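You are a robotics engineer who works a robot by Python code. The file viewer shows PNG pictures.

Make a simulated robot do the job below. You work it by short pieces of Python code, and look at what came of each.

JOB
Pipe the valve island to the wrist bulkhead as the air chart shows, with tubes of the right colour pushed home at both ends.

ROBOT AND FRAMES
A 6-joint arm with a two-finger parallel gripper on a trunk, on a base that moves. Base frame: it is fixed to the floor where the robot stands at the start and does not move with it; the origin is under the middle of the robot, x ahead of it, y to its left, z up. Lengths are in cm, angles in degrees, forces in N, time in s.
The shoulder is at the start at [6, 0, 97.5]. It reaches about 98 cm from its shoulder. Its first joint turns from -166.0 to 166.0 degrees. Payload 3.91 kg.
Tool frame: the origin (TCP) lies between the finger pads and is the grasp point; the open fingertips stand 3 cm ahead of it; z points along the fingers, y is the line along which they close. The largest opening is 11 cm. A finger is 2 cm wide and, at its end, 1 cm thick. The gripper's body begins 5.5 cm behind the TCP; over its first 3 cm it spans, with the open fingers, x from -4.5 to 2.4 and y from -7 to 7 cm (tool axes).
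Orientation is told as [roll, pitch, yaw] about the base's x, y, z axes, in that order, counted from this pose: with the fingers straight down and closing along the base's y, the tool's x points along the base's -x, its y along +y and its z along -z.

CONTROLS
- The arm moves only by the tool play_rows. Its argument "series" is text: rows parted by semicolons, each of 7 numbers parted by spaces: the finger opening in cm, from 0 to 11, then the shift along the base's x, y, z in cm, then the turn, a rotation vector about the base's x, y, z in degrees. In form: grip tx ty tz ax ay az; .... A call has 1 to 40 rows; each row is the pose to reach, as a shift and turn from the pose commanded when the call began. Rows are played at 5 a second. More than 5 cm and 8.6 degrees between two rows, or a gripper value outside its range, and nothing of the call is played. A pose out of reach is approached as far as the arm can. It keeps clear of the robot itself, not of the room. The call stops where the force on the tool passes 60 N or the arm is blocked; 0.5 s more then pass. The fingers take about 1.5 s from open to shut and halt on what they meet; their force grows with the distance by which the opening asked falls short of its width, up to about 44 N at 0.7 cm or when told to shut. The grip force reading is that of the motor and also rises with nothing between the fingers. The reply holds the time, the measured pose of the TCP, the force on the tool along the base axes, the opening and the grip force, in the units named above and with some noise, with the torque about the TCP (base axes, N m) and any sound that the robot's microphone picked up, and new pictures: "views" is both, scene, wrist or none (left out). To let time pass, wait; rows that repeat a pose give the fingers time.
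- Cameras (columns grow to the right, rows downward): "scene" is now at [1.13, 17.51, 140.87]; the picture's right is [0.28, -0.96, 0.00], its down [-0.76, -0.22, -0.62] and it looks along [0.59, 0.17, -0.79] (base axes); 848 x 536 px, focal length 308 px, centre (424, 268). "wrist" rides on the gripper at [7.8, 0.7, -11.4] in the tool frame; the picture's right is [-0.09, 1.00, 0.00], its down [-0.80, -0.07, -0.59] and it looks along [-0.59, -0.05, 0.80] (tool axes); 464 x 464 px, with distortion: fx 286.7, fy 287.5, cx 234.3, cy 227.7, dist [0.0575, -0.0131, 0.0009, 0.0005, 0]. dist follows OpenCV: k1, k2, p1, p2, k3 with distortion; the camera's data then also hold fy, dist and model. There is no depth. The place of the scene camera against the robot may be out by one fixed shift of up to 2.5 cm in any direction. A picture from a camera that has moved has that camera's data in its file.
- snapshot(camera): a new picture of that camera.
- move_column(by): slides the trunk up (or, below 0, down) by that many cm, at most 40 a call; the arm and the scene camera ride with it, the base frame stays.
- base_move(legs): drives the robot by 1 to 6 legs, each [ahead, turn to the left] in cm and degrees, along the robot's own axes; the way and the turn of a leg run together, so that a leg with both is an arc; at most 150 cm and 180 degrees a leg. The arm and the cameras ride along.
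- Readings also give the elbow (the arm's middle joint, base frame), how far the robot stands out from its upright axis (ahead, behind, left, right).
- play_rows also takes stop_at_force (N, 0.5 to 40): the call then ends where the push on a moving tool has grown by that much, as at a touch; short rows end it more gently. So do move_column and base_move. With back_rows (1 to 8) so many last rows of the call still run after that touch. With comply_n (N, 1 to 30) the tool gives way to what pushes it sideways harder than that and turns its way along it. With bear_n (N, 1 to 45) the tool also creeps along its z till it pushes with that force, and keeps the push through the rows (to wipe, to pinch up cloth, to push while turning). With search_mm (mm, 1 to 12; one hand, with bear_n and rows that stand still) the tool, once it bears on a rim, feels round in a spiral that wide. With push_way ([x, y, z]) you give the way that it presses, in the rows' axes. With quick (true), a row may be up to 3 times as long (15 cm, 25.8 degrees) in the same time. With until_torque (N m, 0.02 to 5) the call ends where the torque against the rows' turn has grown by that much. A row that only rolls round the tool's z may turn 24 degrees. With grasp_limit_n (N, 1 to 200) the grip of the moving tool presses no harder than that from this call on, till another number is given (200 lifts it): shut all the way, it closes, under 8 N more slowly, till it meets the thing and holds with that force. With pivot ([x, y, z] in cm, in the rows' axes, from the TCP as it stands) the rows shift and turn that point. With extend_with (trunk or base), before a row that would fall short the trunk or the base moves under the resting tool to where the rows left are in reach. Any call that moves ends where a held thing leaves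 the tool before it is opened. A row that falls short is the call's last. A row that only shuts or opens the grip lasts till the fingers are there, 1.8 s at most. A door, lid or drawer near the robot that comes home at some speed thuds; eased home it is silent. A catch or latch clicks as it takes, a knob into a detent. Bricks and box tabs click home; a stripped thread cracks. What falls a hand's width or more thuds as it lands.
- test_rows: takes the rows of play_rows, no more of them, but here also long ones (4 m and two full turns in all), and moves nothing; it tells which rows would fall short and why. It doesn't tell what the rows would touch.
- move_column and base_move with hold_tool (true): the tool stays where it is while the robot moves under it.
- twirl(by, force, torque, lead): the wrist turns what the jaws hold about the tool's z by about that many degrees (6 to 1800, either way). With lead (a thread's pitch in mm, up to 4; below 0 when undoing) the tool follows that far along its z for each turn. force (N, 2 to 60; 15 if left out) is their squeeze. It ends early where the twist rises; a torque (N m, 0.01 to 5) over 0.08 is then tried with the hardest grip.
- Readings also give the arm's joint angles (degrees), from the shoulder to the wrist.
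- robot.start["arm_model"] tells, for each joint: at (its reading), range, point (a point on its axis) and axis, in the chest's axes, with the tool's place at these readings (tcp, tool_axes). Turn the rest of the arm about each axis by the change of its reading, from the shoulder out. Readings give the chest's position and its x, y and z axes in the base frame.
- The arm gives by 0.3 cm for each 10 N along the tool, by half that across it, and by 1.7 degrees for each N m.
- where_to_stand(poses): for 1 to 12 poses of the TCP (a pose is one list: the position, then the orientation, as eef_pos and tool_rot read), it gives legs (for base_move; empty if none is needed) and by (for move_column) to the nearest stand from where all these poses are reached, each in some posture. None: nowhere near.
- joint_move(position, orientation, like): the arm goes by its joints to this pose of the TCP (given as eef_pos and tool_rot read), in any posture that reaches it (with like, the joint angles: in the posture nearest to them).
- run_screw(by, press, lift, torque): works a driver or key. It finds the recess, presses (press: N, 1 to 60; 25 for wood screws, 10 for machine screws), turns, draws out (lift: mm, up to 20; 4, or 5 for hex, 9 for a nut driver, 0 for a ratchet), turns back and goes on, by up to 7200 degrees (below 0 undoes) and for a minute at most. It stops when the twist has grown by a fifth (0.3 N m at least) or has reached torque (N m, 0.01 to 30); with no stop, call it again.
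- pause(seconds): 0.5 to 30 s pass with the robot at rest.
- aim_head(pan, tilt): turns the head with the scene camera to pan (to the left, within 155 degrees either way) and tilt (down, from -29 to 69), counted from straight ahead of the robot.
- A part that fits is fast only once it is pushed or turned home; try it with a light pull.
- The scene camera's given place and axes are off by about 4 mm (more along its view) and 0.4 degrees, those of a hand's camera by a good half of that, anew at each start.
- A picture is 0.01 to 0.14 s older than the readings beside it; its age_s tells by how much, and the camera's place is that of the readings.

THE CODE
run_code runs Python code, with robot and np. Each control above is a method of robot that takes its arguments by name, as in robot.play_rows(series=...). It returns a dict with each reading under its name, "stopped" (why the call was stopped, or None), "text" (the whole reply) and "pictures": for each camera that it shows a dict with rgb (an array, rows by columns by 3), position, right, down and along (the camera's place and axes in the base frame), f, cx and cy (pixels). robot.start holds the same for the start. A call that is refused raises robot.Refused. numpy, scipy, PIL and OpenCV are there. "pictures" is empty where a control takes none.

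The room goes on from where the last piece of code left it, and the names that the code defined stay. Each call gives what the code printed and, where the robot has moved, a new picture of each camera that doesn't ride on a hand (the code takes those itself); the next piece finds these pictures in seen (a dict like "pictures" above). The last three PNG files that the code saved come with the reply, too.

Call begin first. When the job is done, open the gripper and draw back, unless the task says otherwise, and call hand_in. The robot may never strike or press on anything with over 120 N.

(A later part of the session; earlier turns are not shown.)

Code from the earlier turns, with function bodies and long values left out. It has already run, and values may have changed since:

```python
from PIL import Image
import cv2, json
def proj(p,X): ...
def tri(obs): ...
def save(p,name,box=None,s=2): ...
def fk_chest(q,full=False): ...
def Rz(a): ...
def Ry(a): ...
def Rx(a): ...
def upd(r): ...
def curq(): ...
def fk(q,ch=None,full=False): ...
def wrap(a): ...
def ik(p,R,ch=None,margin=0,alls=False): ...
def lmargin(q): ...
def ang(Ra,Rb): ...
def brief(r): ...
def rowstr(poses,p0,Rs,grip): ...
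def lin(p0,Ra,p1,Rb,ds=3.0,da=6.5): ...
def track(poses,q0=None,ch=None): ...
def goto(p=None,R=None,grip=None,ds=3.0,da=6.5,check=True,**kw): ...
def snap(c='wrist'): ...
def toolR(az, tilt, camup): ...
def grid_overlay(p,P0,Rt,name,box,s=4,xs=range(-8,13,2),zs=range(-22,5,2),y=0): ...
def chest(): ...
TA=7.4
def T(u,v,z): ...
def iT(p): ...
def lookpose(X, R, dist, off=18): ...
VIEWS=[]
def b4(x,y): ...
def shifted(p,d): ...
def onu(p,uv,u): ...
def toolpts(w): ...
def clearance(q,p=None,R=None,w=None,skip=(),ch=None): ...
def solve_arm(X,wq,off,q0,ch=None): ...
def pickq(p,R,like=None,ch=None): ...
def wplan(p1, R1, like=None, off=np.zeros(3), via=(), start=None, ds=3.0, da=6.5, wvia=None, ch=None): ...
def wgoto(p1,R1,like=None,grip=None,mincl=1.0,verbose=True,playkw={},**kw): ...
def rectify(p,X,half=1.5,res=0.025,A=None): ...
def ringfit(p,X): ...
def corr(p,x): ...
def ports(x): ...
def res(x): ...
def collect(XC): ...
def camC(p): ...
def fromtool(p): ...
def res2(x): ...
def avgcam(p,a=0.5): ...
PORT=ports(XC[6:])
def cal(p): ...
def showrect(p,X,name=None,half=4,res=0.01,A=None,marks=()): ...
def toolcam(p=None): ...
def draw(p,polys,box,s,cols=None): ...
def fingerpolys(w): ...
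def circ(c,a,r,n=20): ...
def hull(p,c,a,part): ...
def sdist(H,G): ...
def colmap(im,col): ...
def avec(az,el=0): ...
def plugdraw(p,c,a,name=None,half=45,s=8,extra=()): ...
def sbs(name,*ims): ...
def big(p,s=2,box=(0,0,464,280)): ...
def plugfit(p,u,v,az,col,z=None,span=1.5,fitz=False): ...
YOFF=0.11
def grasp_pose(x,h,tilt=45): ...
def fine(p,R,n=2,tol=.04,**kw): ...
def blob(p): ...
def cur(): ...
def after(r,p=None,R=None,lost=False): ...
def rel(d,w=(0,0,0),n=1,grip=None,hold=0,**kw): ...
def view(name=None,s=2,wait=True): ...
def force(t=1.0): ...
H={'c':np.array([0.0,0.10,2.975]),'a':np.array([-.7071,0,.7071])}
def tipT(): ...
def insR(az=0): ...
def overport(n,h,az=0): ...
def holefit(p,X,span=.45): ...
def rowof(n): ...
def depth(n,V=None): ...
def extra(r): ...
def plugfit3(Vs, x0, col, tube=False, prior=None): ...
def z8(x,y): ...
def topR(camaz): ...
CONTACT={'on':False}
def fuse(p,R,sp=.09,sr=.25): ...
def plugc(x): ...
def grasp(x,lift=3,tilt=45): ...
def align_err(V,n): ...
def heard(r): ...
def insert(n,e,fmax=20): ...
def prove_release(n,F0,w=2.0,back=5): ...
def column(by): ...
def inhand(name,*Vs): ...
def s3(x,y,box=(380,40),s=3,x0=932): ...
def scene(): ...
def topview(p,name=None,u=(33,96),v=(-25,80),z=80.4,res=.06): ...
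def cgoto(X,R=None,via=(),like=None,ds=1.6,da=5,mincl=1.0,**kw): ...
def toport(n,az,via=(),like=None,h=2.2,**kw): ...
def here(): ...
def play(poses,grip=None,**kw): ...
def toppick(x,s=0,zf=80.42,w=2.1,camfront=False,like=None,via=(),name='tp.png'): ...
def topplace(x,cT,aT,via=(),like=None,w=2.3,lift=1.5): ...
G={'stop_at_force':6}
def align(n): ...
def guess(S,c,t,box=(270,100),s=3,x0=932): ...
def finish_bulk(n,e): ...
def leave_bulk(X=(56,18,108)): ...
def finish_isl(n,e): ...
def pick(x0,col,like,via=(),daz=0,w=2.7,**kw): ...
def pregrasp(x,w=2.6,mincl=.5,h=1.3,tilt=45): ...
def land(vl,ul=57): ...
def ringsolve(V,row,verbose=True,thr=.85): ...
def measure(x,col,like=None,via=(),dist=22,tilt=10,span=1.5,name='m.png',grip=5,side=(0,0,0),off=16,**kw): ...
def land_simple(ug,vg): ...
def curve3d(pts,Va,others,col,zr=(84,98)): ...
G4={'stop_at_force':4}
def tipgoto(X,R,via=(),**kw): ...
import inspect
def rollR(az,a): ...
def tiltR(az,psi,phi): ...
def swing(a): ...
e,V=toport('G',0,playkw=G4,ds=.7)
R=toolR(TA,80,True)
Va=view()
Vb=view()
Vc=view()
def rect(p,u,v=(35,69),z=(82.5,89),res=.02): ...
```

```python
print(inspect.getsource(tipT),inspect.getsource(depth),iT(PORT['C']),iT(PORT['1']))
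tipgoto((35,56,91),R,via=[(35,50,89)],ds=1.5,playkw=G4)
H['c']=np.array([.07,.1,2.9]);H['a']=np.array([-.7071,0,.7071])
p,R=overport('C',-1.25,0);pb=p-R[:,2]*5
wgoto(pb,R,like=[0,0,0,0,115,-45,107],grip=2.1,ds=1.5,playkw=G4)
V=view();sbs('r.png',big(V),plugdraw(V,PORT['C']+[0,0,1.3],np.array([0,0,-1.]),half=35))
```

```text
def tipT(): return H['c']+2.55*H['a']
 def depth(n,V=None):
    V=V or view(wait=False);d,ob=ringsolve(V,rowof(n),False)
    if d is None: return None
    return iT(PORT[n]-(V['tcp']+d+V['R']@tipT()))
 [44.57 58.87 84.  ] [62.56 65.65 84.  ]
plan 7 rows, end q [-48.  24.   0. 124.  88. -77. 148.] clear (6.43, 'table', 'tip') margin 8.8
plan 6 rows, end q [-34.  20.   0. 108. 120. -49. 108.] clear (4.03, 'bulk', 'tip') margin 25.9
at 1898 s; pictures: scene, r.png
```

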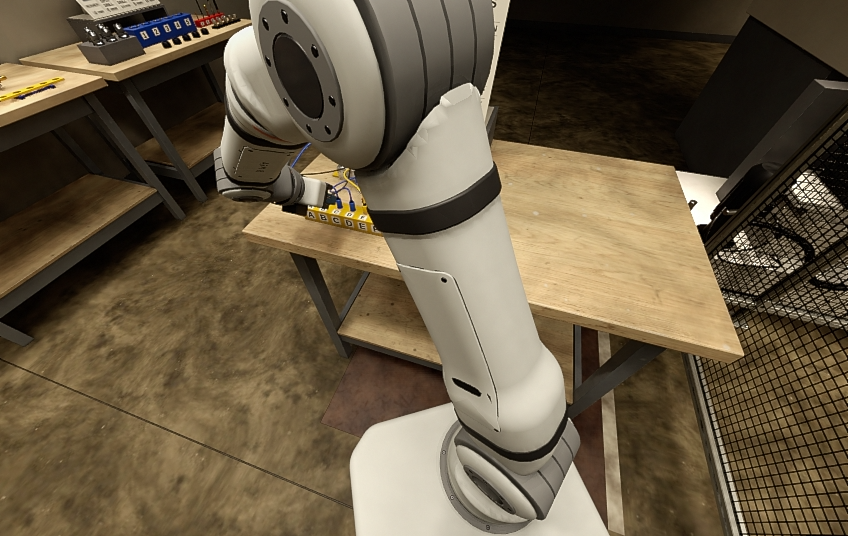

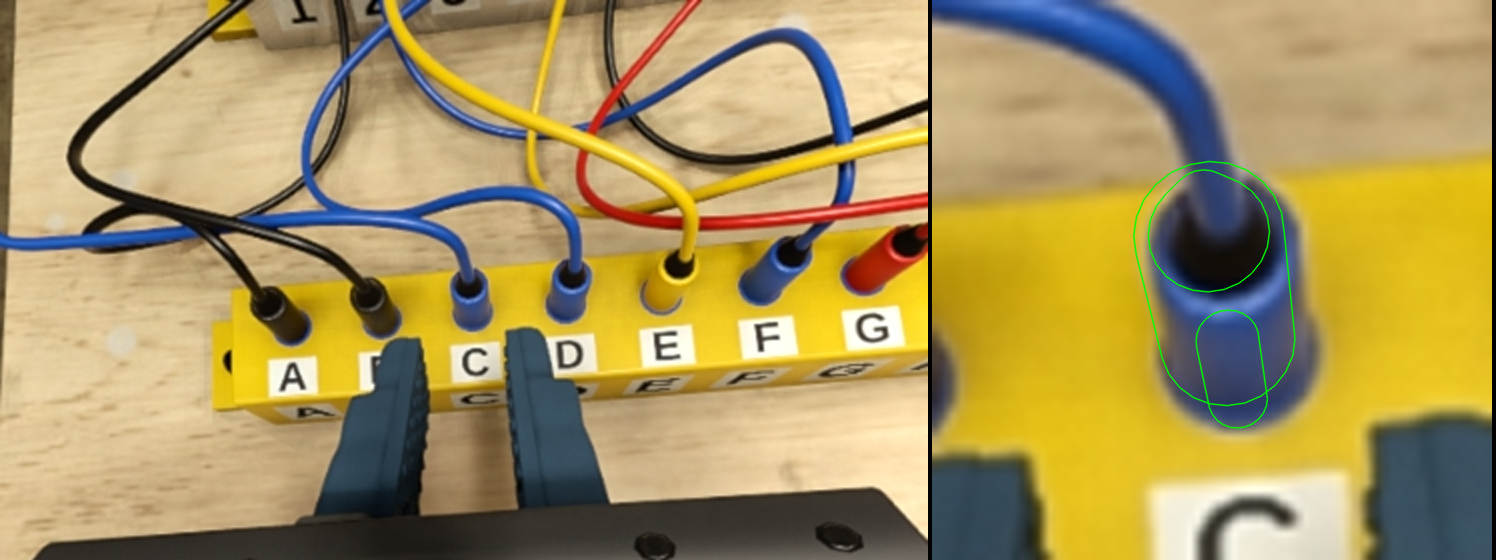

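```python
rel(T(0,-.1,0),hold=1)
F0=force(1.0)
r=rel(cur()[1][:,2]*5,n=8,hold=2,stop_at_force=4);print(brief(r));Vo=view()
assert not r['stopped']
CONTACT['on']=True
r=rel([0,0,0],grip=0,hold=3);print('width',r['grip_width'],iT(np.array(r['mean force'])-F0));Vg=view(wait=False)
def pushhome(F0,fmax=18):
    z=0;log=[];F=force(.5)-F0
    for k in range(16):
        lat=np.array([F[0],F[1],0])*.014 if np.hypot(F[0],F[1])>1.2 else np.zeros(3)
        r=rel(lat+[0,0,-.13],hold=2);z-=.13;F=np.array(r['mean force'])-F0
        log.append(f"{z:.2f}:{iT(F).round(1).tolist()} z={r['eef_pos'][2]:.2f} {' '.join(heard(r))}")
        if F[2]>fmax or np.hypot(F[0],F[1])>9: break
    print(' | '.join(log))
sbs('r.png',big(Vo),big(Vg))
if r['grip_width']>1.0: pushhome(F0)
```

```text
t=1902.1 p=[34.52, 63.76, 87.3] rot=[-0.5, 45.0, -172.8] F=[0.6, -0.4, -0.1] mF=[0.26, 0.18, 0.13] T=[-0.01, -0.01, 0.03] w=2.12 gf=0.0 q=[-30.4, 25.1, 0.0, 107.9, 115.1, -44.0, 111.1] stop=None
width 1.13 [-0.16 -0.22  0.3 ]
-0.13:[0.1, -0.5, 3.3] z=87.27  | -0.26:[0.3, -1.2, 6.3] z=87.26  | -0.39:[-1.3, -1.1, 9.0] z=87.25  | -0.52:[0.5, -0.8, 9.7] z=87.15  | -0.65:[1.2, -1.1, 12.6] z=87.12  | -0.78:[1.6, -1.8, 15.9] z=87.11  | -0.91:[1.4, -1.8, 17.3] z=87.10  | -1.04:[1.0, 0.3, 19.4] z=87.10
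at 1910 s; pictures: scene, r.png
```

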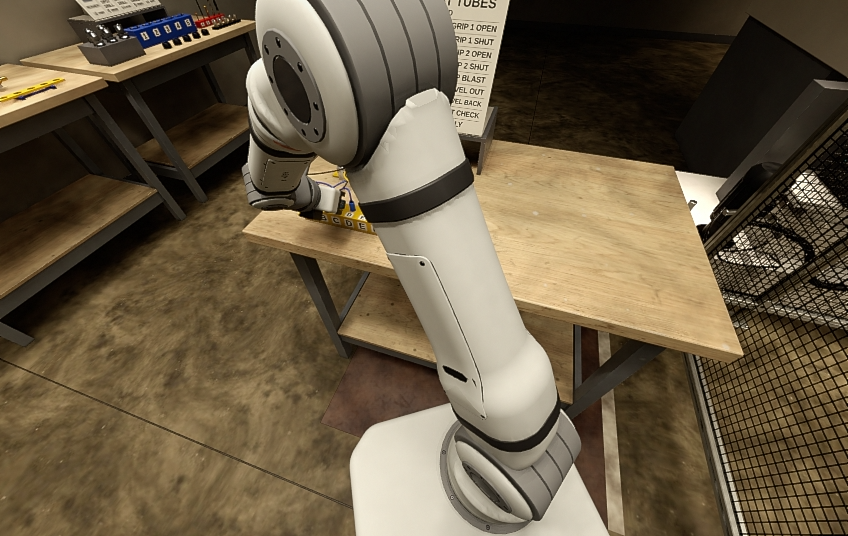

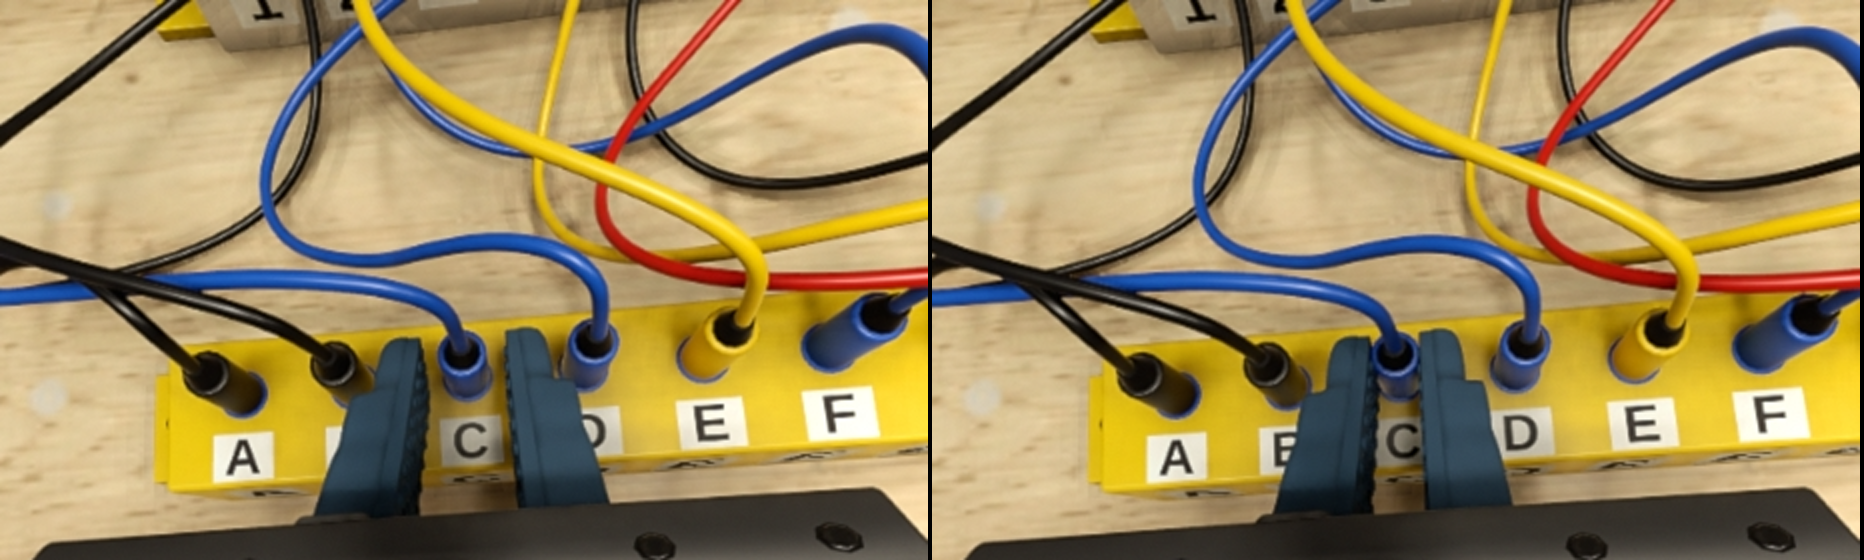

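```python
ok=prove_release('C',F0,back=5);h=here()
cgoto((35,57,104),via=[(h[0]-4,h[1],h[2]+5)],ds=2,playkw=G4)
cgoto((48,64,110),via=[(38,60,109)],ds=2,playkw=G4);Va=view()
cgoto((48,76,108),ds=2,playkw=G4);Vb=view()
save(Va,'a.png',box=(60,0,400,240),s=4);save(Vb,'b.png',box=(120,0,460,240),s=4);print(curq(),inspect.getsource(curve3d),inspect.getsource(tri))
```

```text
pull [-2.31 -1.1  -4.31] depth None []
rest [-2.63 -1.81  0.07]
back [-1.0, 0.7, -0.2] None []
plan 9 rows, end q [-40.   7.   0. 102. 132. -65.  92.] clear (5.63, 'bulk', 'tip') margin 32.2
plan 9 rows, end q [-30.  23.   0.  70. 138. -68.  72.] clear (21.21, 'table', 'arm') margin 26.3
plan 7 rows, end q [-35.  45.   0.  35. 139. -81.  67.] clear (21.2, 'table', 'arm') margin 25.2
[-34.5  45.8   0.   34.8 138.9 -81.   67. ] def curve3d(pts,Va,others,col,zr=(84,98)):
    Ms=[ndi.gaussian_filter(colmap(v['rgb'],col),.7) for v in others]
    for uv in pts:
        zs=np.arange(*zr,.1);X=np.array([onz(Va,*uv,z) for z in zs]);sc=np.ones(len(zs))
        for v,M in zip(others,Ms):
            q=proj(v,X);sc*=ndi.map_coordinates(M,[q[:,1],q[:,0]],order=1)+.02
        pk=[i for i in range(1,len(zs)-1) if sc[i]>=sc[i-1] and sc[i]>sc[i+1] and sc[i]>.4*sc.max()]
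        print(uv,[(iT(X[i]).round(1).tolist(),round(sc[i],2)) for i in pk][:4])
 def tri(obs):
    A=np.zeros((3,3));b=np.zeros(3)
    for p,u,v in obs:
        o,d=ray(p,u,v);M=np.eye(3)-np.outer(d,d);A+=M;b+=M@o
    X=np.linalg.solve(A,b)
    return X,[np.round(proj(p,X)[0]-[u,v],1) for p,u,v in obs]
at 1941 s; pictures: scene, a.png, b.png
```

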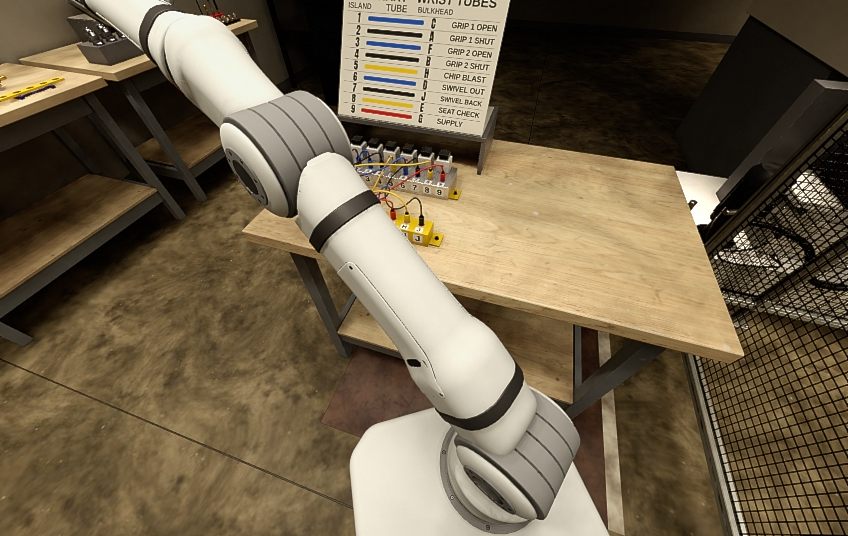

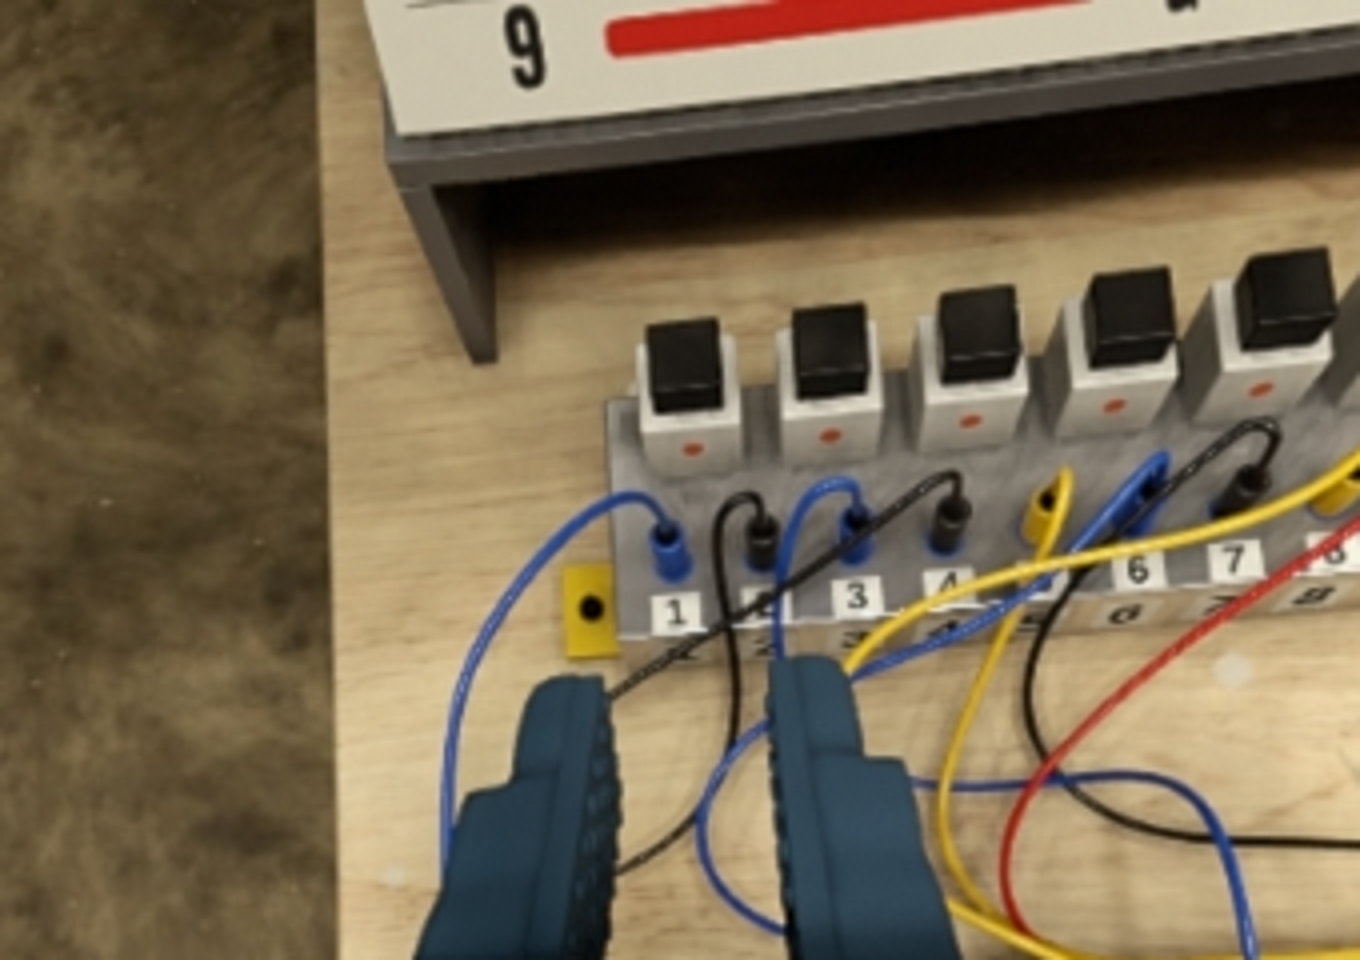

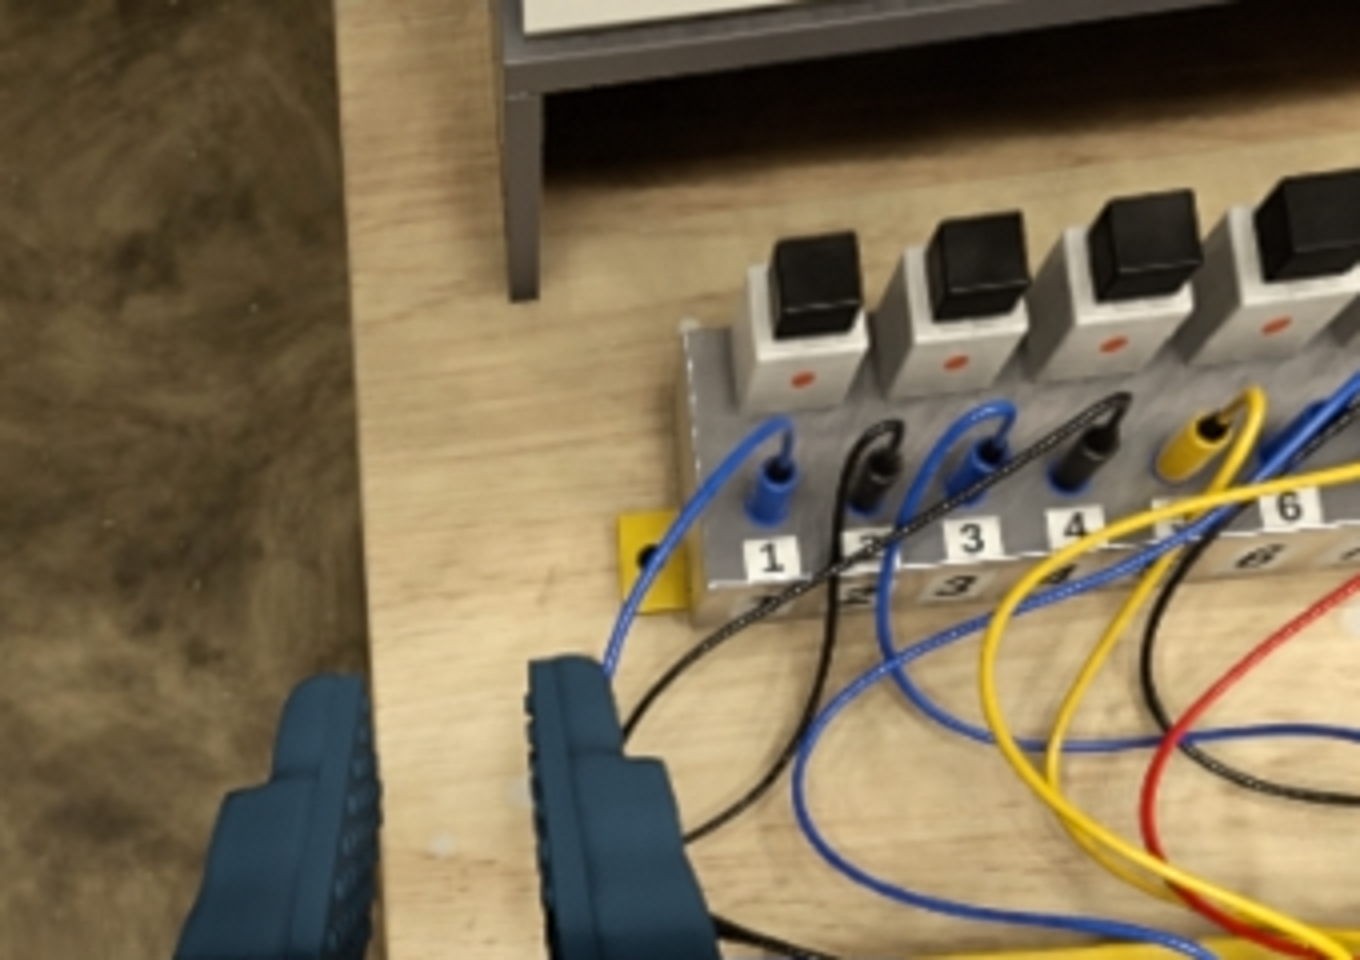

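```python
def pb_(x,y): return (120+x/4,y/4)
lows=[v for v in VIEWS[-14:] if 21<iT(v['position'])[0]<27 and iT(v['position'])[2]<102];print([iT(v['position']).round(1) for v in lows])
oth=[Va,lows[0]]
print('t1');curve3d([pb_(*p) for p in [(786,445),(775,425),(745,445),(710,490),(675,540),(645,585),(620,635)]],Vb,oth,'blue',zr=(84,102))
print('t2');curve3d([pb_(*p) for p in [(895,432),(870,435),(848,470),(838,520),(832,600),(822,680),(790,760)]],Vb,oth,'black',zr=(80,98))
print('t4');curve3d([pb_(*p) for p in [(1110,402),(1050,442),(950,503),(880,545),(790,600),(720,642),(660,695)]],Vb,oth,'black',zr=(80,98))
print('t3');curve3d([pb_(*p) for p in [(1000,408),(955,432),(920,480),(895,550)]],Vb,oth,'blue',zr=(80,98))
print('t8');curve3d([pb_(*p) for p in [(1250,492),(1130,520),(1050,560),(995,625),(995,720),(1050,800)]],Vb,oth,'yellow',zr=(84,100))
print('t6');curve3d([pb_(*p) for p in [(1100,575),(980,625),(880,670),(810,735),(810,830)]],Vb,oth,'blue',zr=(80,100))
```

```text
[array([ 22.,  57., 100.]), array([22. , 56. , 96.4]), array([22. , 46. , 96.3])]
t1
(316.5, 111.25) [([62.4, 66.0, 88.4], np.float64(0.85))]
(313.75, 106.25) [([63.0, 66.3, 88.7], np.float64(0.74)), ([62.6, 66.5, 89.3], np.float64(0.8)), ([62.1, 66.7, 90.3], np.float64(0.88)), ([61.5, 67.0, 91.2], np.float64(0.98))]
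(306.25, 111.25) [([64.6, 66.4, 84.7], np.float64(0.87)), ([60.5, 68.1, 92.1], np.float64(0.99))]
(297.5, 122.5) [([59.0, 69.3, 92.7], np.float64(0.86))]
(288.75, 135.0) [([57.6, 70.4, 92.8], np.float64(0.7)), ([57.4, 70.4, 93.2], np.float64(0.43)), ([57.2, 70.5, 93.6], np.float64(0.35))]
(281.25, 146.25) [([56.4, 71.3, 92.6], np.float64(0.8)), ([56.2, 71.3, 93.1], np.float64(0.39))]
(275.0, 158.75) [([55.2, 72.0, 92.2], np.float64(0.85))]
t2
(343.75, 108.0) [([62.7, 62.5, 88.1], np.float64(0.55)), ([61.0, 63.6, 91.1], np.float64(0.85))]
(337.5, 108.75) [([63.9, 62.5, 85.8], np.float64(0.77)), ([62.4, 63.5, 88.6], np.float64(0.54)), ([62.1, 63.6, 89.1], np.float64(0.81))]
(332.0, 117.5) [([63.7, 62.8, 84.0], np.float64(0.95)), ([61.7, 64.0, 87.8], np.float64(0.62))]
(329.5, 130.0) [([60.8, 64.0, 86.3], np.float64(0.77))]
(328.0, 150.0) [([58.9, 63.9, 84.2], np.float64(0.32)), ([56.9, 65.3, 89.2], np.float64(0.35)), ([56.2, 65.8, 91.0], np.float64(0.39))]
(325.5, 170.0) [([56.7, 64.0, 82.3], np.float64(0.27)), ([52.6, 67.3, 94.7], np.float64(0.66))]
(317.5, 190.0) [([51.4, 67.6, 91.7], np.float64(0.87)), ([51.3, 67.7, 92.0], np.float64(0.87)), ([50.9, 68.0, 93.5], np.float64(0.52)), ([50.7, 68.2, 94.2], np.float64(0.44))]
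t4
(397.5, 100.5) [([63.4, 55.6, 87.2], np.float64(0.52)), ([63.3, 55.7, 87.4], np.float64(0.52)), ([62.5, 56.4, 88.8], np.float64(0.33)), ([62.1, 56.8, 89.5], np.float64(0.29))]
(382.5, 110.5) [([61.1, 58.6, 89.4], np.float64(0.69)), ([59.9, 59.7, 91.6], np.float64(1.03))]
(357.5, 125.75) [([60.8, 60.6, 86.7], np.float64(0.53)), ([60.4, 60.9, 87.6], np.float64(0.48)), ([59.8, 61.4, 88.7], np.float64(0.33))]
(340.0, 136.25) [([60.1, 62.5, 85.6], np.float64(0.66)), ([58.1, 64.0, 90.1], np.float64(0.4))]
(317.5, 150.0) [([58.8, 65.4, 84.7], np.float64(0.19)), ([58.4, 65.7, 85.9], np.float64(0.2)), ([57.6, 66.2, 87.7], np.float64(0.17))]
(300.0, 160.5) [([56.7, 68.3, 87.1], np.float64(0.26)), ([55.4, 69.0, 90.5], np.float64(0.22)), ([54.5, 69.4, 92.8], np.float64(0.19)), ([54.2, 69.6, 93.8], np.float64(0.41))]
(285.0, 173.75) [([56.0, 70.0, 84.2], np.float64(0.14)), ([55.7, 70.1, 85.1], np.float64(0.19)), ([54.2, 70.7, 89.8], np.float64(0.35))]
t3
(370.0, 102.0) [([63.3, 59.1, 87.7], np.float64(0.69)), ([63.2, 59.2, 87.9], np.float64(0.72)), ([62.5, 59.8, 89.1], np.float64(1.01))]
(358.75, 108.0) [([65.9, 58.2, 81.8], np.float64(0.4)), ([64.9, 58.9, 83.7], np.float64(0.71)), ([62.2, 60.9, 88.5], np.float64(0.94))]
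(350.0, 120.0) [([64.2, 59.6, 81.8], np.float64(0.47)), ([61.4, 61.6, 87.3], np.float64(1.02))]
(343.75, 137.5) [([59.9, 62.1, 85.6], np.float64(0.87))]
t8
(432.5, 123.0) [([59.6, 52.3, 87.9], np.float64(0.27)), ([59.4, 52.6, 88.3], np.float64(0.32)), ([59.1, 53.1, 89.0], np.float64(0.24))]
(402.5, 130.0) [([59.2, 55.6, 87.5], np.float64(0.33)), ([59.1, 55.8, 87.8], np.float64(0.26))]
(382.5, 140.0) [([59.2, 57.0, 85.1], np.float64(0.26)), ([58.2, 58.2, 87.6], np.float64(0.52))]
(368.75, 156.25) [([56.7, 59.5, 86.4], np.float64(0.02)), ([56.1, 60.2, 87.9], np.float64(0.02)), ([56.0, 60.3, 88.2], np.float64(0.02))]
(368.75, 180.0) [([53.0, 60.7, 88.3], np.float64(0.02)), ([52.9, 60.8, 88.7], np.float64(0.02))]
(382.5, 200.0) [([50.3, 59.7, 89.0], np.float64(0.02)), ([50.1, 60.1, 89.8], np.float64(0.02))]
t6
(395.0, 143.75) [([58.1, 56.0, 86.1], np.float64(1.01))]
(365.0, 156.25) [([57.3, 59.3, 84.7], np.float64(0.56)), ([55.8, 61.0, 88.8], np.float64(0.95))]
(340.0, 167.5) [([57.3, 61.6, 81.2], np.float64(0.96)), ([56.5, 62.3, 83.5], np.float64(0.96)), ([56.1, 62.7, 84.7], np.float64(0.79))]
(322.5, 183.75) [([54.5, 64.7, 82.9], np.float64(0.68)), ([51.4, 67.6, 94.1], np.float64(0.83)), ([51.2, 67.8, 94.8], np.float64(0.4)), ([51.1, 67.9, 95.1], np.float64(0.4))]
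(322.5, 207.5) [([51.0, 65.2, 83.4], np.float64(0.57)), ([48.9, 67.8, 94.0], np.float64(0.85)), ([48.7, 68.0, 94.9], np.float64(0.41)), ([48.7, 68.1, 95.2], np.float64(0.36))]
at 1941 s; pictures: none, as the robot has not moved
```

```python
TB={'t1':[(62.4,66,88.4),(62.1,66.4,89.8),(61.5,67,91.2),(60.5,68.1,92.1),(59,69.3,92.7),(57.6,70.4,92.9),(55.2,72,92.3),(50,73.5,90.5)],
't2':[(62.56,62.25,85),(62.56,62.3,88),(62.3,63.2,88.9),(61.7,64,87.8),(60.8,64,86.3),(58.9,63.9,84.2)],
't4':[(62.3,56.6,89.2),(61.1,58.6,89.4),(59.8,61.4,88.7),(58.7,63.5,88.5),(57.6,66.2,87.7),(55,70.4,87)],
't3':[(62.5,59.8,89.1),(62.2,60.9,88.5),(61.4,61.6,87.3),(59.9,62.1,85.6)],
't8':[(59.4,52.6,90),(57.5,58.5,91),(55,61,91.5),(52,61.5,91.5)]}
TP={k:np.vstack([np.linspace(T(*a),T(*b),8) for a,b in zip(v[:-1],v[1:])]) for k,v in TB.items()}
def tclear(p,R,w):
    bx=[((-1,w/2,.4),(1,w/2+1,3)),((-1,-w/2-1,.4),(1,-w/2,3)),((-1.1,w/2,-5.5),(1.1,w/2+1.7,.4)),((-1.1,-w/2-1.7,-5.5),(1.1,-w/2,.4)),((-2.6,-7,-11),(2.6,7,-5.5)),((-4.6,-4,-11),(0,4,-6))]
    out={}
    for k,P in TP.items():
        X=(P-p)@R-[0,YOFF,0];out[k]=round(min(np.linalg.norm(np.maximum(np.maximum(np.array(lo)-X,X-np.array(hi)),0),axis=1).min() for lo,hi in bx)-.2,2)
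    return out
res=[]
for az in (80,90,100,110):
  for tilt in (5,10,15,20,25):
    for up in (True,False):
      for sh in (0,.3,.55):
        R=toolR(TA+az,tilt,up);p=T(62.56,65.65,85.0)+sh*avec(az)-R@[0,YOFF,3]
        so=ik(p,R,None,margin=4)
        if not so or not ik(p-R[:,2]*10,R,None,margin=4): continue
        c=[tclear(p-R[:,2]*s,R,2.0) for s in (0,1,2,3,4,6,8)]+[tclear(p,R,1.15)]
        m={k:min(x[k] for x in c) for k in TP}
        res.append((min(m.values()),az,tilt,up,sh,m,[q.round(0) for q in so],clearance(so[0],w=2.0)))
res.sort(key=lambda x:-x[0])
for r_ in res[:12]: print(r_)
```

```text
(np.float64(0.03), 90, 15, True, 0.55, {'t1': np.float64(0.03), 't2': np.float64(0.1), 't4': np.float64(1.11), 't3': np.float64(2.53), 't8': np.float64(1.08)}, [array([ -6.,  58.,   0.,  37.,  12.,  76., 127.])], (0.74, 'isl', 'tip'))
(np.float64(0.03), 90, 15, False, 0.55, {'t1': np.float64(0.03), 't2': np.float64(0.1), 't4': np.float64(1.11), 't3': np.float64(2.53), 't8': np.float64(1.08)}, [array([ -6.,  59.,   0.,  35.,  12.,  76., -53.])], (0.63, 'valves', 'fing'))
(np.float64(-0.02), 80, 15, True, 0.3, {'t1': np.float64(0.02), 't2': np.float64(-0.02), 't4': np.float64(0.96), 't3': np.float64(2.45), 't8': np.float64(1.51)}, [array([ -7.,  56.,   0.,  42.,  10.,  71., 137.])], (0.74, 'isl', 'tip'))
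(np.float64(-0.02), 80, 15, False, 0.3, {'t1': np.float64(0.02), 't2': np.float64(-0.02), 't4': np.float64(0.96), 't3': np.float64(2.45), 't8': np.float64(1.61)}, [array([ -6.,  56.,   0.,  41.,  10.,  72., -43.])], (0.55, 'valves', 'fing'))
(np.float64(-0.07), 80, 20, True, 0.55, {'t1': np.float64(0.06), 't2': np.float64(-0.07), 't4': np.float64(0.9), 't3': np.float64(2.37), 't8': np.float64(0.85)}, [array([ -6.,  53.,   0.,  49.,  15.,  64., 134.])], (0.66, 'isl', 'tip'))
(np.float64(-0.07), 80, 20, False, 0.55, {'t1': np.float64(0.06), 't2': np.float64(-0.07), 't4': np.float64(0.9), 't3': np.float64(2.37), 't8': np.float64(1.04)}, [array([ -6.,  53.,   0.,  48.,  15.,  64., -46.])], (0.55, 'valves', 'fing'))
(np.float64(-0.09), 80, 15, True, 0.55, {'t1': np.float64(-0.09), 't2': np.float64(0.22), 't4': np.float64(1.11), 't3': np.float64(2.69), 't8': np.float64(1.62)}, [array([ -7.,  56.,   0.,  41.,  10.,  72., 137.])], (0.72, 'valves', 'fing'))
(np.float64(-0.09), 80, 15, False, 0.55, {'t1': np.float64(-0.09), 't2': np.float64(0.22), 't4': np.float64(1.11), 't3': np.float64(2.69), 't8': np.float64(1.82)}, [array([ -7.,  57.,   0.,  40.,  10.,  72., -43.])], (0.5, 'valves', 'fing'))
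(np.float64(-0.14), 90, 15, True, 0.3, {'t1': np.float64(0.12), 't2': np.float64(-0.14), 't4': np.float64(0.99), 't3': np.float64(2.29), 't8': np.float64(1.0)}, [array([ -6.,  58.,   0.,  38.,  12.,  75., 127.])], (0.74, 'isl', 'tip'))
(np.float64(-0.14), 90, 15, False, 0.3, {'t1': np.float64(0.12), 't2': np.float64(-0.14), 't4': np.float64(0.99), 't3': np.float64(2.29), 't8': np.float64(1.0)}, [array([ -6.,  59.,   0.,  36.,  12.,  76., -53.])], (0.63, 'valves', 'fing'))
(np.float64(-0.19), 90, 20, True, 0.55, {'t1': np.float64(0.15), 't2': np.float64(-0.19), 't4': np.float64(0.93), 't3': np.float64(2.24), 't8': np.float64(0.53)}, [array([ -5.,  55.,   0.,  44.,  17.,  69., 123.])], (0.66, 'isl', 'tip'))
(np.float64(-0.19), 90, 20, False, 0.55, {'t1': np.float64(0.15), 't2': np.float64(-0.19), 't4': np.float64(0.93), 't3': np.float64(2.24), 't8': np.float64(0.53)}, [array([ -5.,  55.,   0.,  43.,  17.,  69., -57.])], (0.63, 'valves', 'fing'))
at 1941 s; pictures: none, as the robot has not moved
```

```python
cgoto((38,56,108),ds=2.5,playkw=G)
leave_bulk((50,44,110))
R1=toolR(TA+87,15,True);p1=T(62.56,65.65,85.0)+.45*avec(87)-R1@[0,YOFF,3]
wgoto(p1-R1[:,2]*15,R1,like=[0,0,0,0,12,76,127],via=[T(55,52,110)],grip=2.0,ds=2.5,playkw=G)
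goto(p1-R1[:,2]*9,R1,ds=1.5,stop_at_force=4)
V=view();sbs('r.png',big(V),plugdraw(V,PORT['1']+[0,0,1.3],np.array([0,0,-1.]),half=35));print(curq())
```

```text
plan 10 rows, end q [-36.   6.   0.  97. 134. -66.  84.] clear (21.2, 'table', 'arm') margin 25.7
plan 35 rows, end q [-2. 17.  0. 73. -3. 86. 35.] clear (21.21, 'table', 'arm') margin 18.2
Traceback (most recent call last):
  File "code154", line 4, in <module>
    wgoto(p1-R1[:,2]*15,R1,like=[0,0,0,0,12,76,127],via=[T(55,52,110)],grip=2.0,ds=2.5,playkw=G)
    ~~~~~^^^^^^^^^^^^^^^^^^^^^^^^^^^^^^^^^^^^^^^^^^^^^^^^^^^^^^^^^^^^^^^^^^^^^^^^^^^^^^^^^^^^^^^
  File "code13", line 61, in wgoto
    poses,Q,cl,m=wplan(np.array(p1,float),R1,like,**kw)
                 ~~~~~^^^^^^^^^^^^^^^^^^^^^^^^^^^^^^^^^
  File "code13", line 47, in wplan
    q1=pickq(p1,R1,q0 if like is None else like,ch)
  File "code13", line 40, in pickq
    if not so: raise Exception('no ik %s'%ik(p,R,ch,alls=True))
               ^^^^^^^^^^^^^^^^^^^^^^^^^^^^^^^^^^^^^^^^^^^^^^^^
Exception: no ik []
at 1958 s; pictures: scene
```

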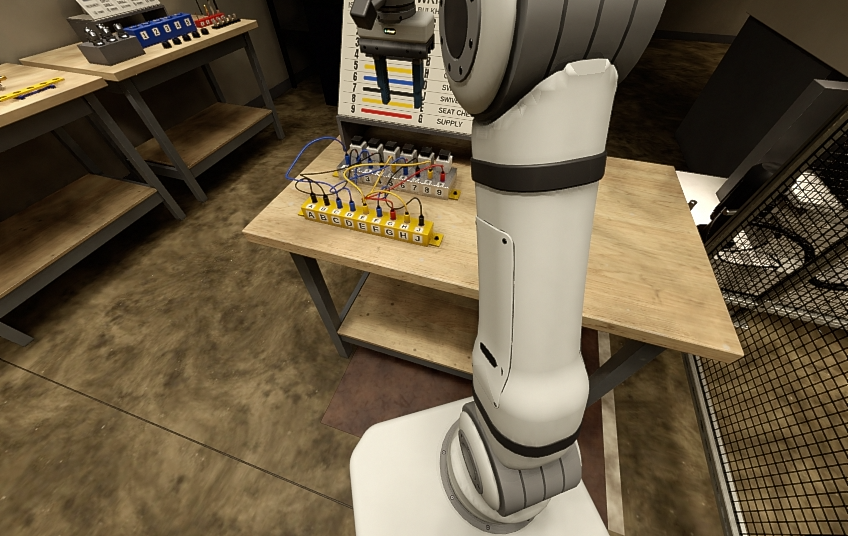

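```python
wgoto(T(57,55,101),R1,like=[0,0,0,0,12,76,127],via=[T(52,48,108)],grip=2.0,ds=2.5,playkw=G)
goto(p1-R1[:,2]*9,R1,ds=1.2,stop_at_force=4)
V=view();sbs('r.png',big(V),plugdraw(V,PORT['1']+[0,0,1.3],np.array([0,0,-1.]),half=35));print(curq())
```

```text
plan 16 rows, end q [ -2.  34.   0.  62.  12.  75. 126.] clear (10.15, 'valves', 'tip') margin 30.0
[ -4.8  55.5   0.   28.8  11.3  85.9 130.5]
at 1971 s; pictures: scene, r.png
```

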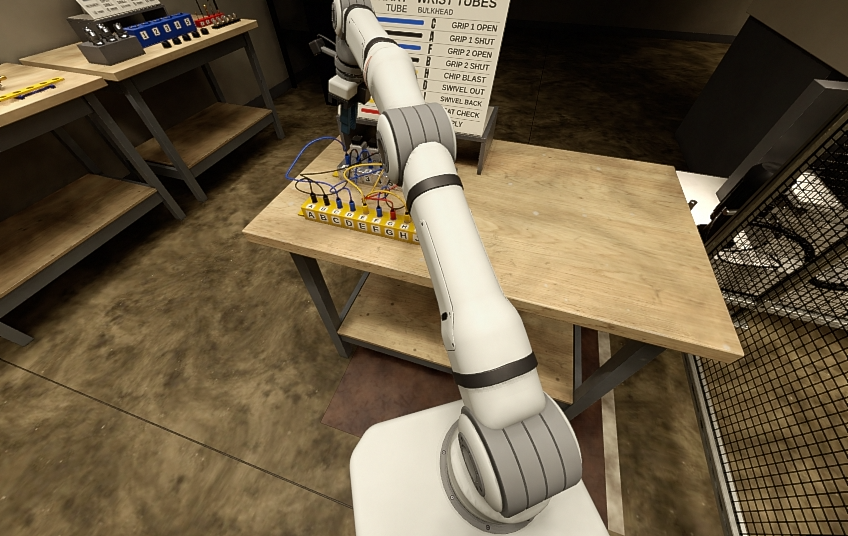

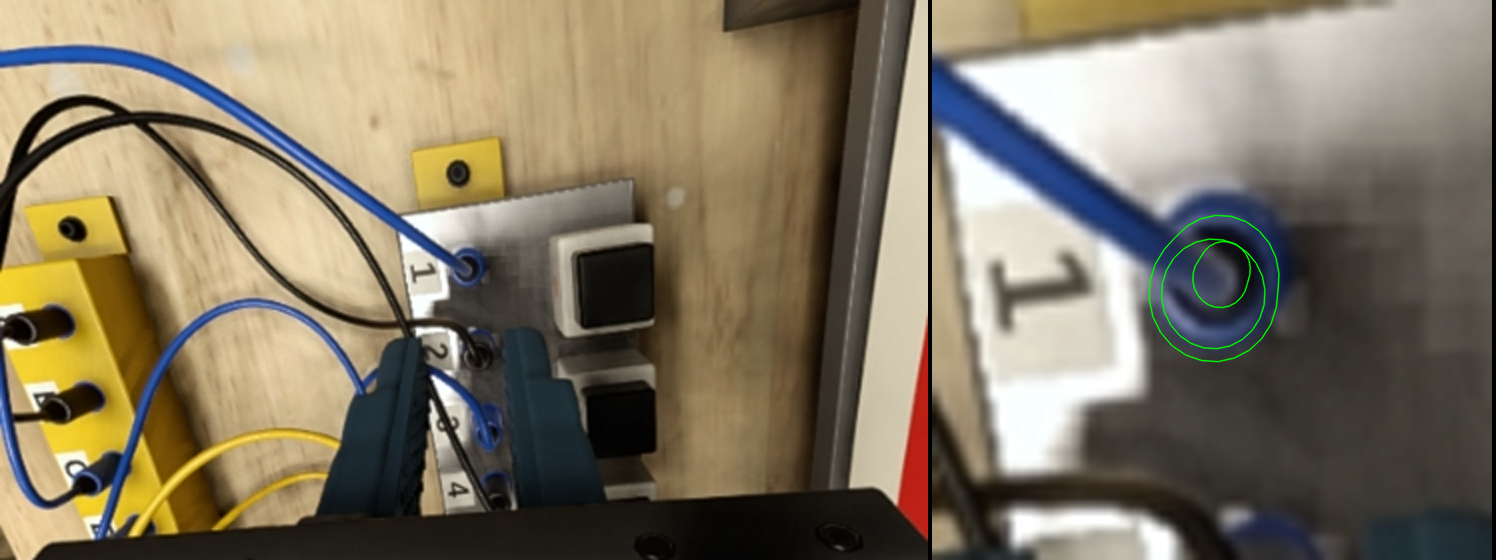

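```python
p1=p1+T(.03,.13,0)
F0=force(1.0)
goto(p1-R1[:,2]*4.5,R1,ds=.8,stop_at_force=3);Va=view()
goto(p1-R1[:,2]*2,R1,ds=.5,stop_at_force=3);Vb=view();print(iT(force(.5)-F0))
sbs('r.png',big(Va,4,(130,80,350,250)),big(Vb,4,(130,80,350,250)));sbs('r2.png',*[plugdraw(v,PORT['1']+[0,0,1.3],np.array([0,0,-1.]),half=35) for v in (Va,Vb)])
```

```text
[ 0.18 -0.    0.11]
at 1977 s; pictures: scene, r.png, r2.png
```

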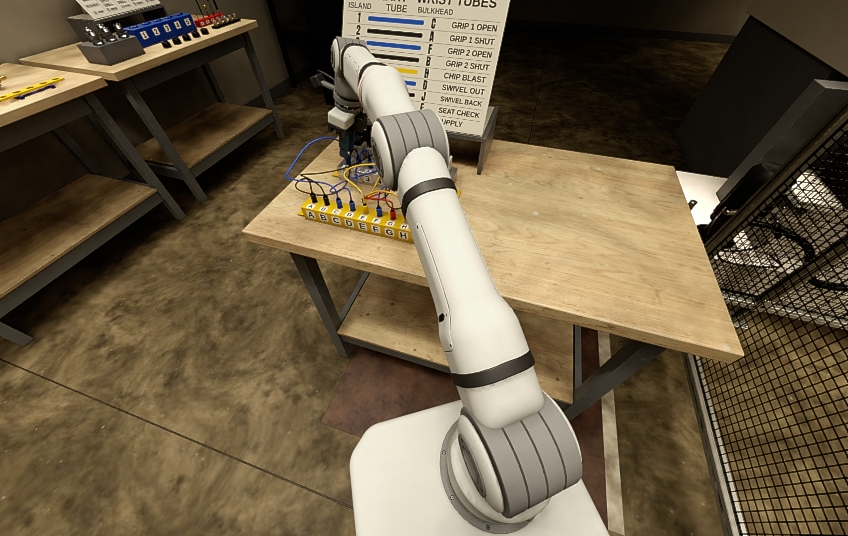

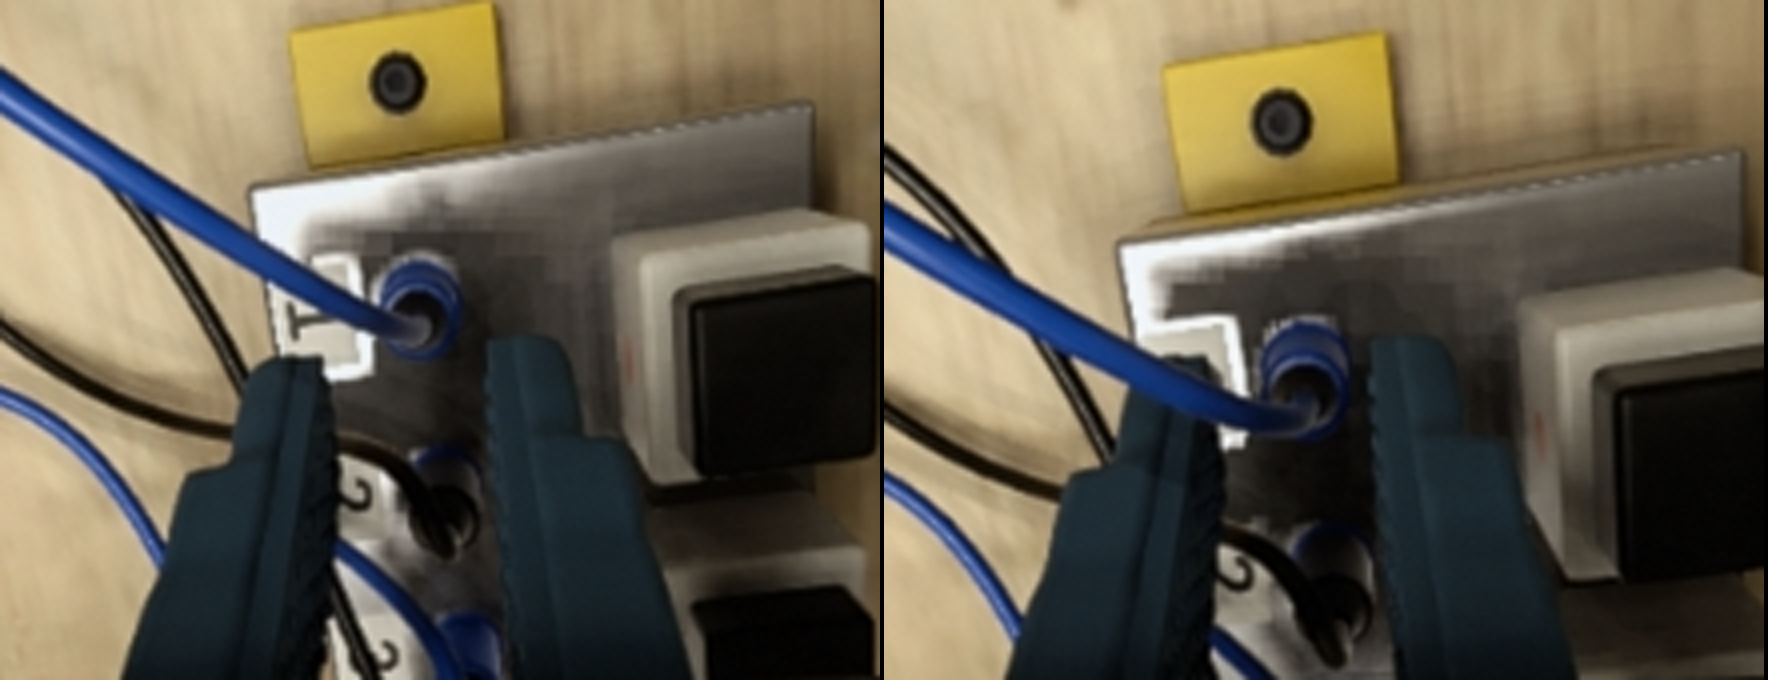

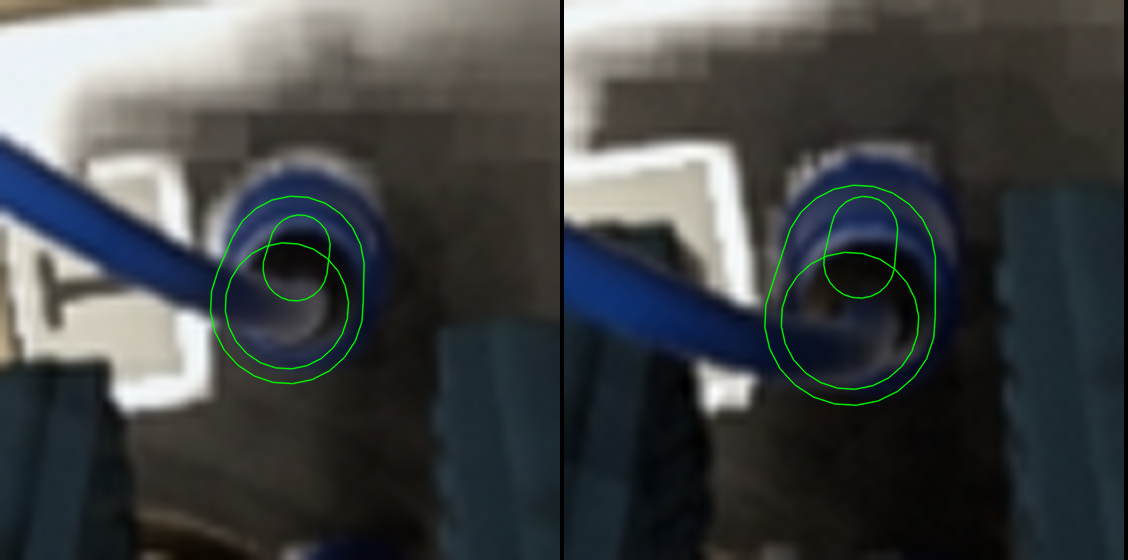

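```python
p1=p1+T(.07,0,0)
goto(p1,R1,ds=.4,stop_at_force=3);Vo=view();print(iT(force(.5)-F0))
CONTACT['on']=True
r=rel([0,0,0],grip=0,hold=3);print('width',r['grip_width'],iT(np.array(r['mean force'])-F0));Vg=view(wait=False)
sbs('r.png',big(Vo,4,(130,80,350,250)),big(Vg,4,(130,80,350,250)))
if r['grip_width']>1.0: pushhome(F0,fmax=17)
```

```text
[0.36 0.22 0.21]
width 1.15 [1.6  0.76 0.84]
-0.13:[2.5, 1.5, 2.6] z=88.01  | -0.26:[1.0, 0.5, 4.0] z=88.01  | -0.39:[0.9, 0.5, 6.1] z=88.01  | -0.52:[0.6, 0.5, 7.2] z=88.01  | -0.65:[0.6, 0.7, 10.0] z=87.98  | -0.78:[0.7, 0.6, 10.1] z=87.96  | -0.91:[0.6, 0.3, 10.8] z=87.84  | -1.04:[3.2, 1.6, 12.6] z=87.84  | -1.17:[1.1, 0.4, 15.3] z=87.84  | -1.30:[1.3, 1.0, 16.7] z=87.83  | -1.43:[-1.2, 0.1, 18.8] z=87.83
at 1989 s; pictures: scene, r.png
```

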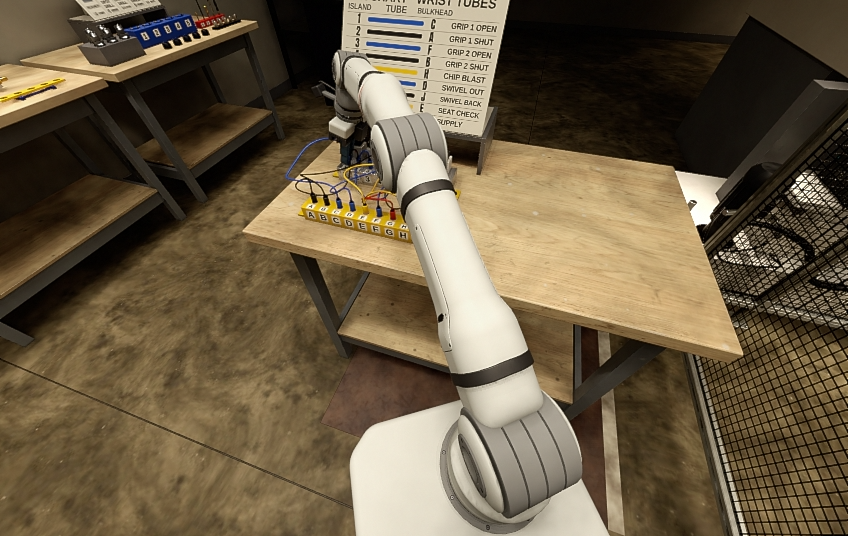

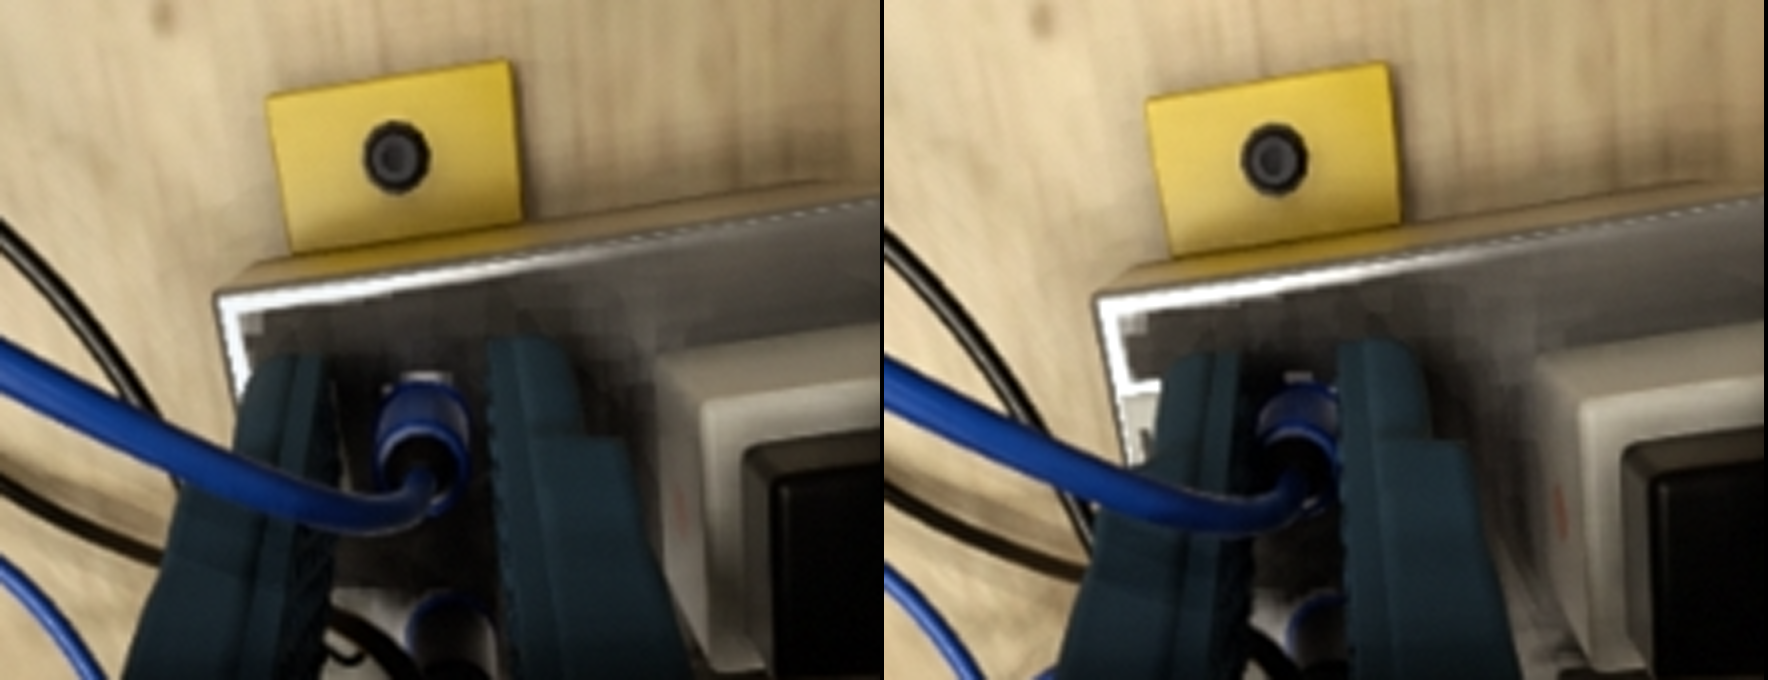

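```python
ok=prove_release('1',F0,back=4);print(ok)
goto(p1-R1[:,2]*9,R1,ds=1,stop_at_force=3);Va=view()
goto(T(57,55,101),R1,ds=1.5,stop_at_force=4);Vb=view()
sbs('r.png',big(Va),big(Vb))
```

```text
pull [-1.71 -2.31 -3.59] depth None []
rest [-1.26  0.48  0.7 ]
back [-0.1, 0.0, 0.5] None []
True
at 2010 s; pictures: scene, r.png
```

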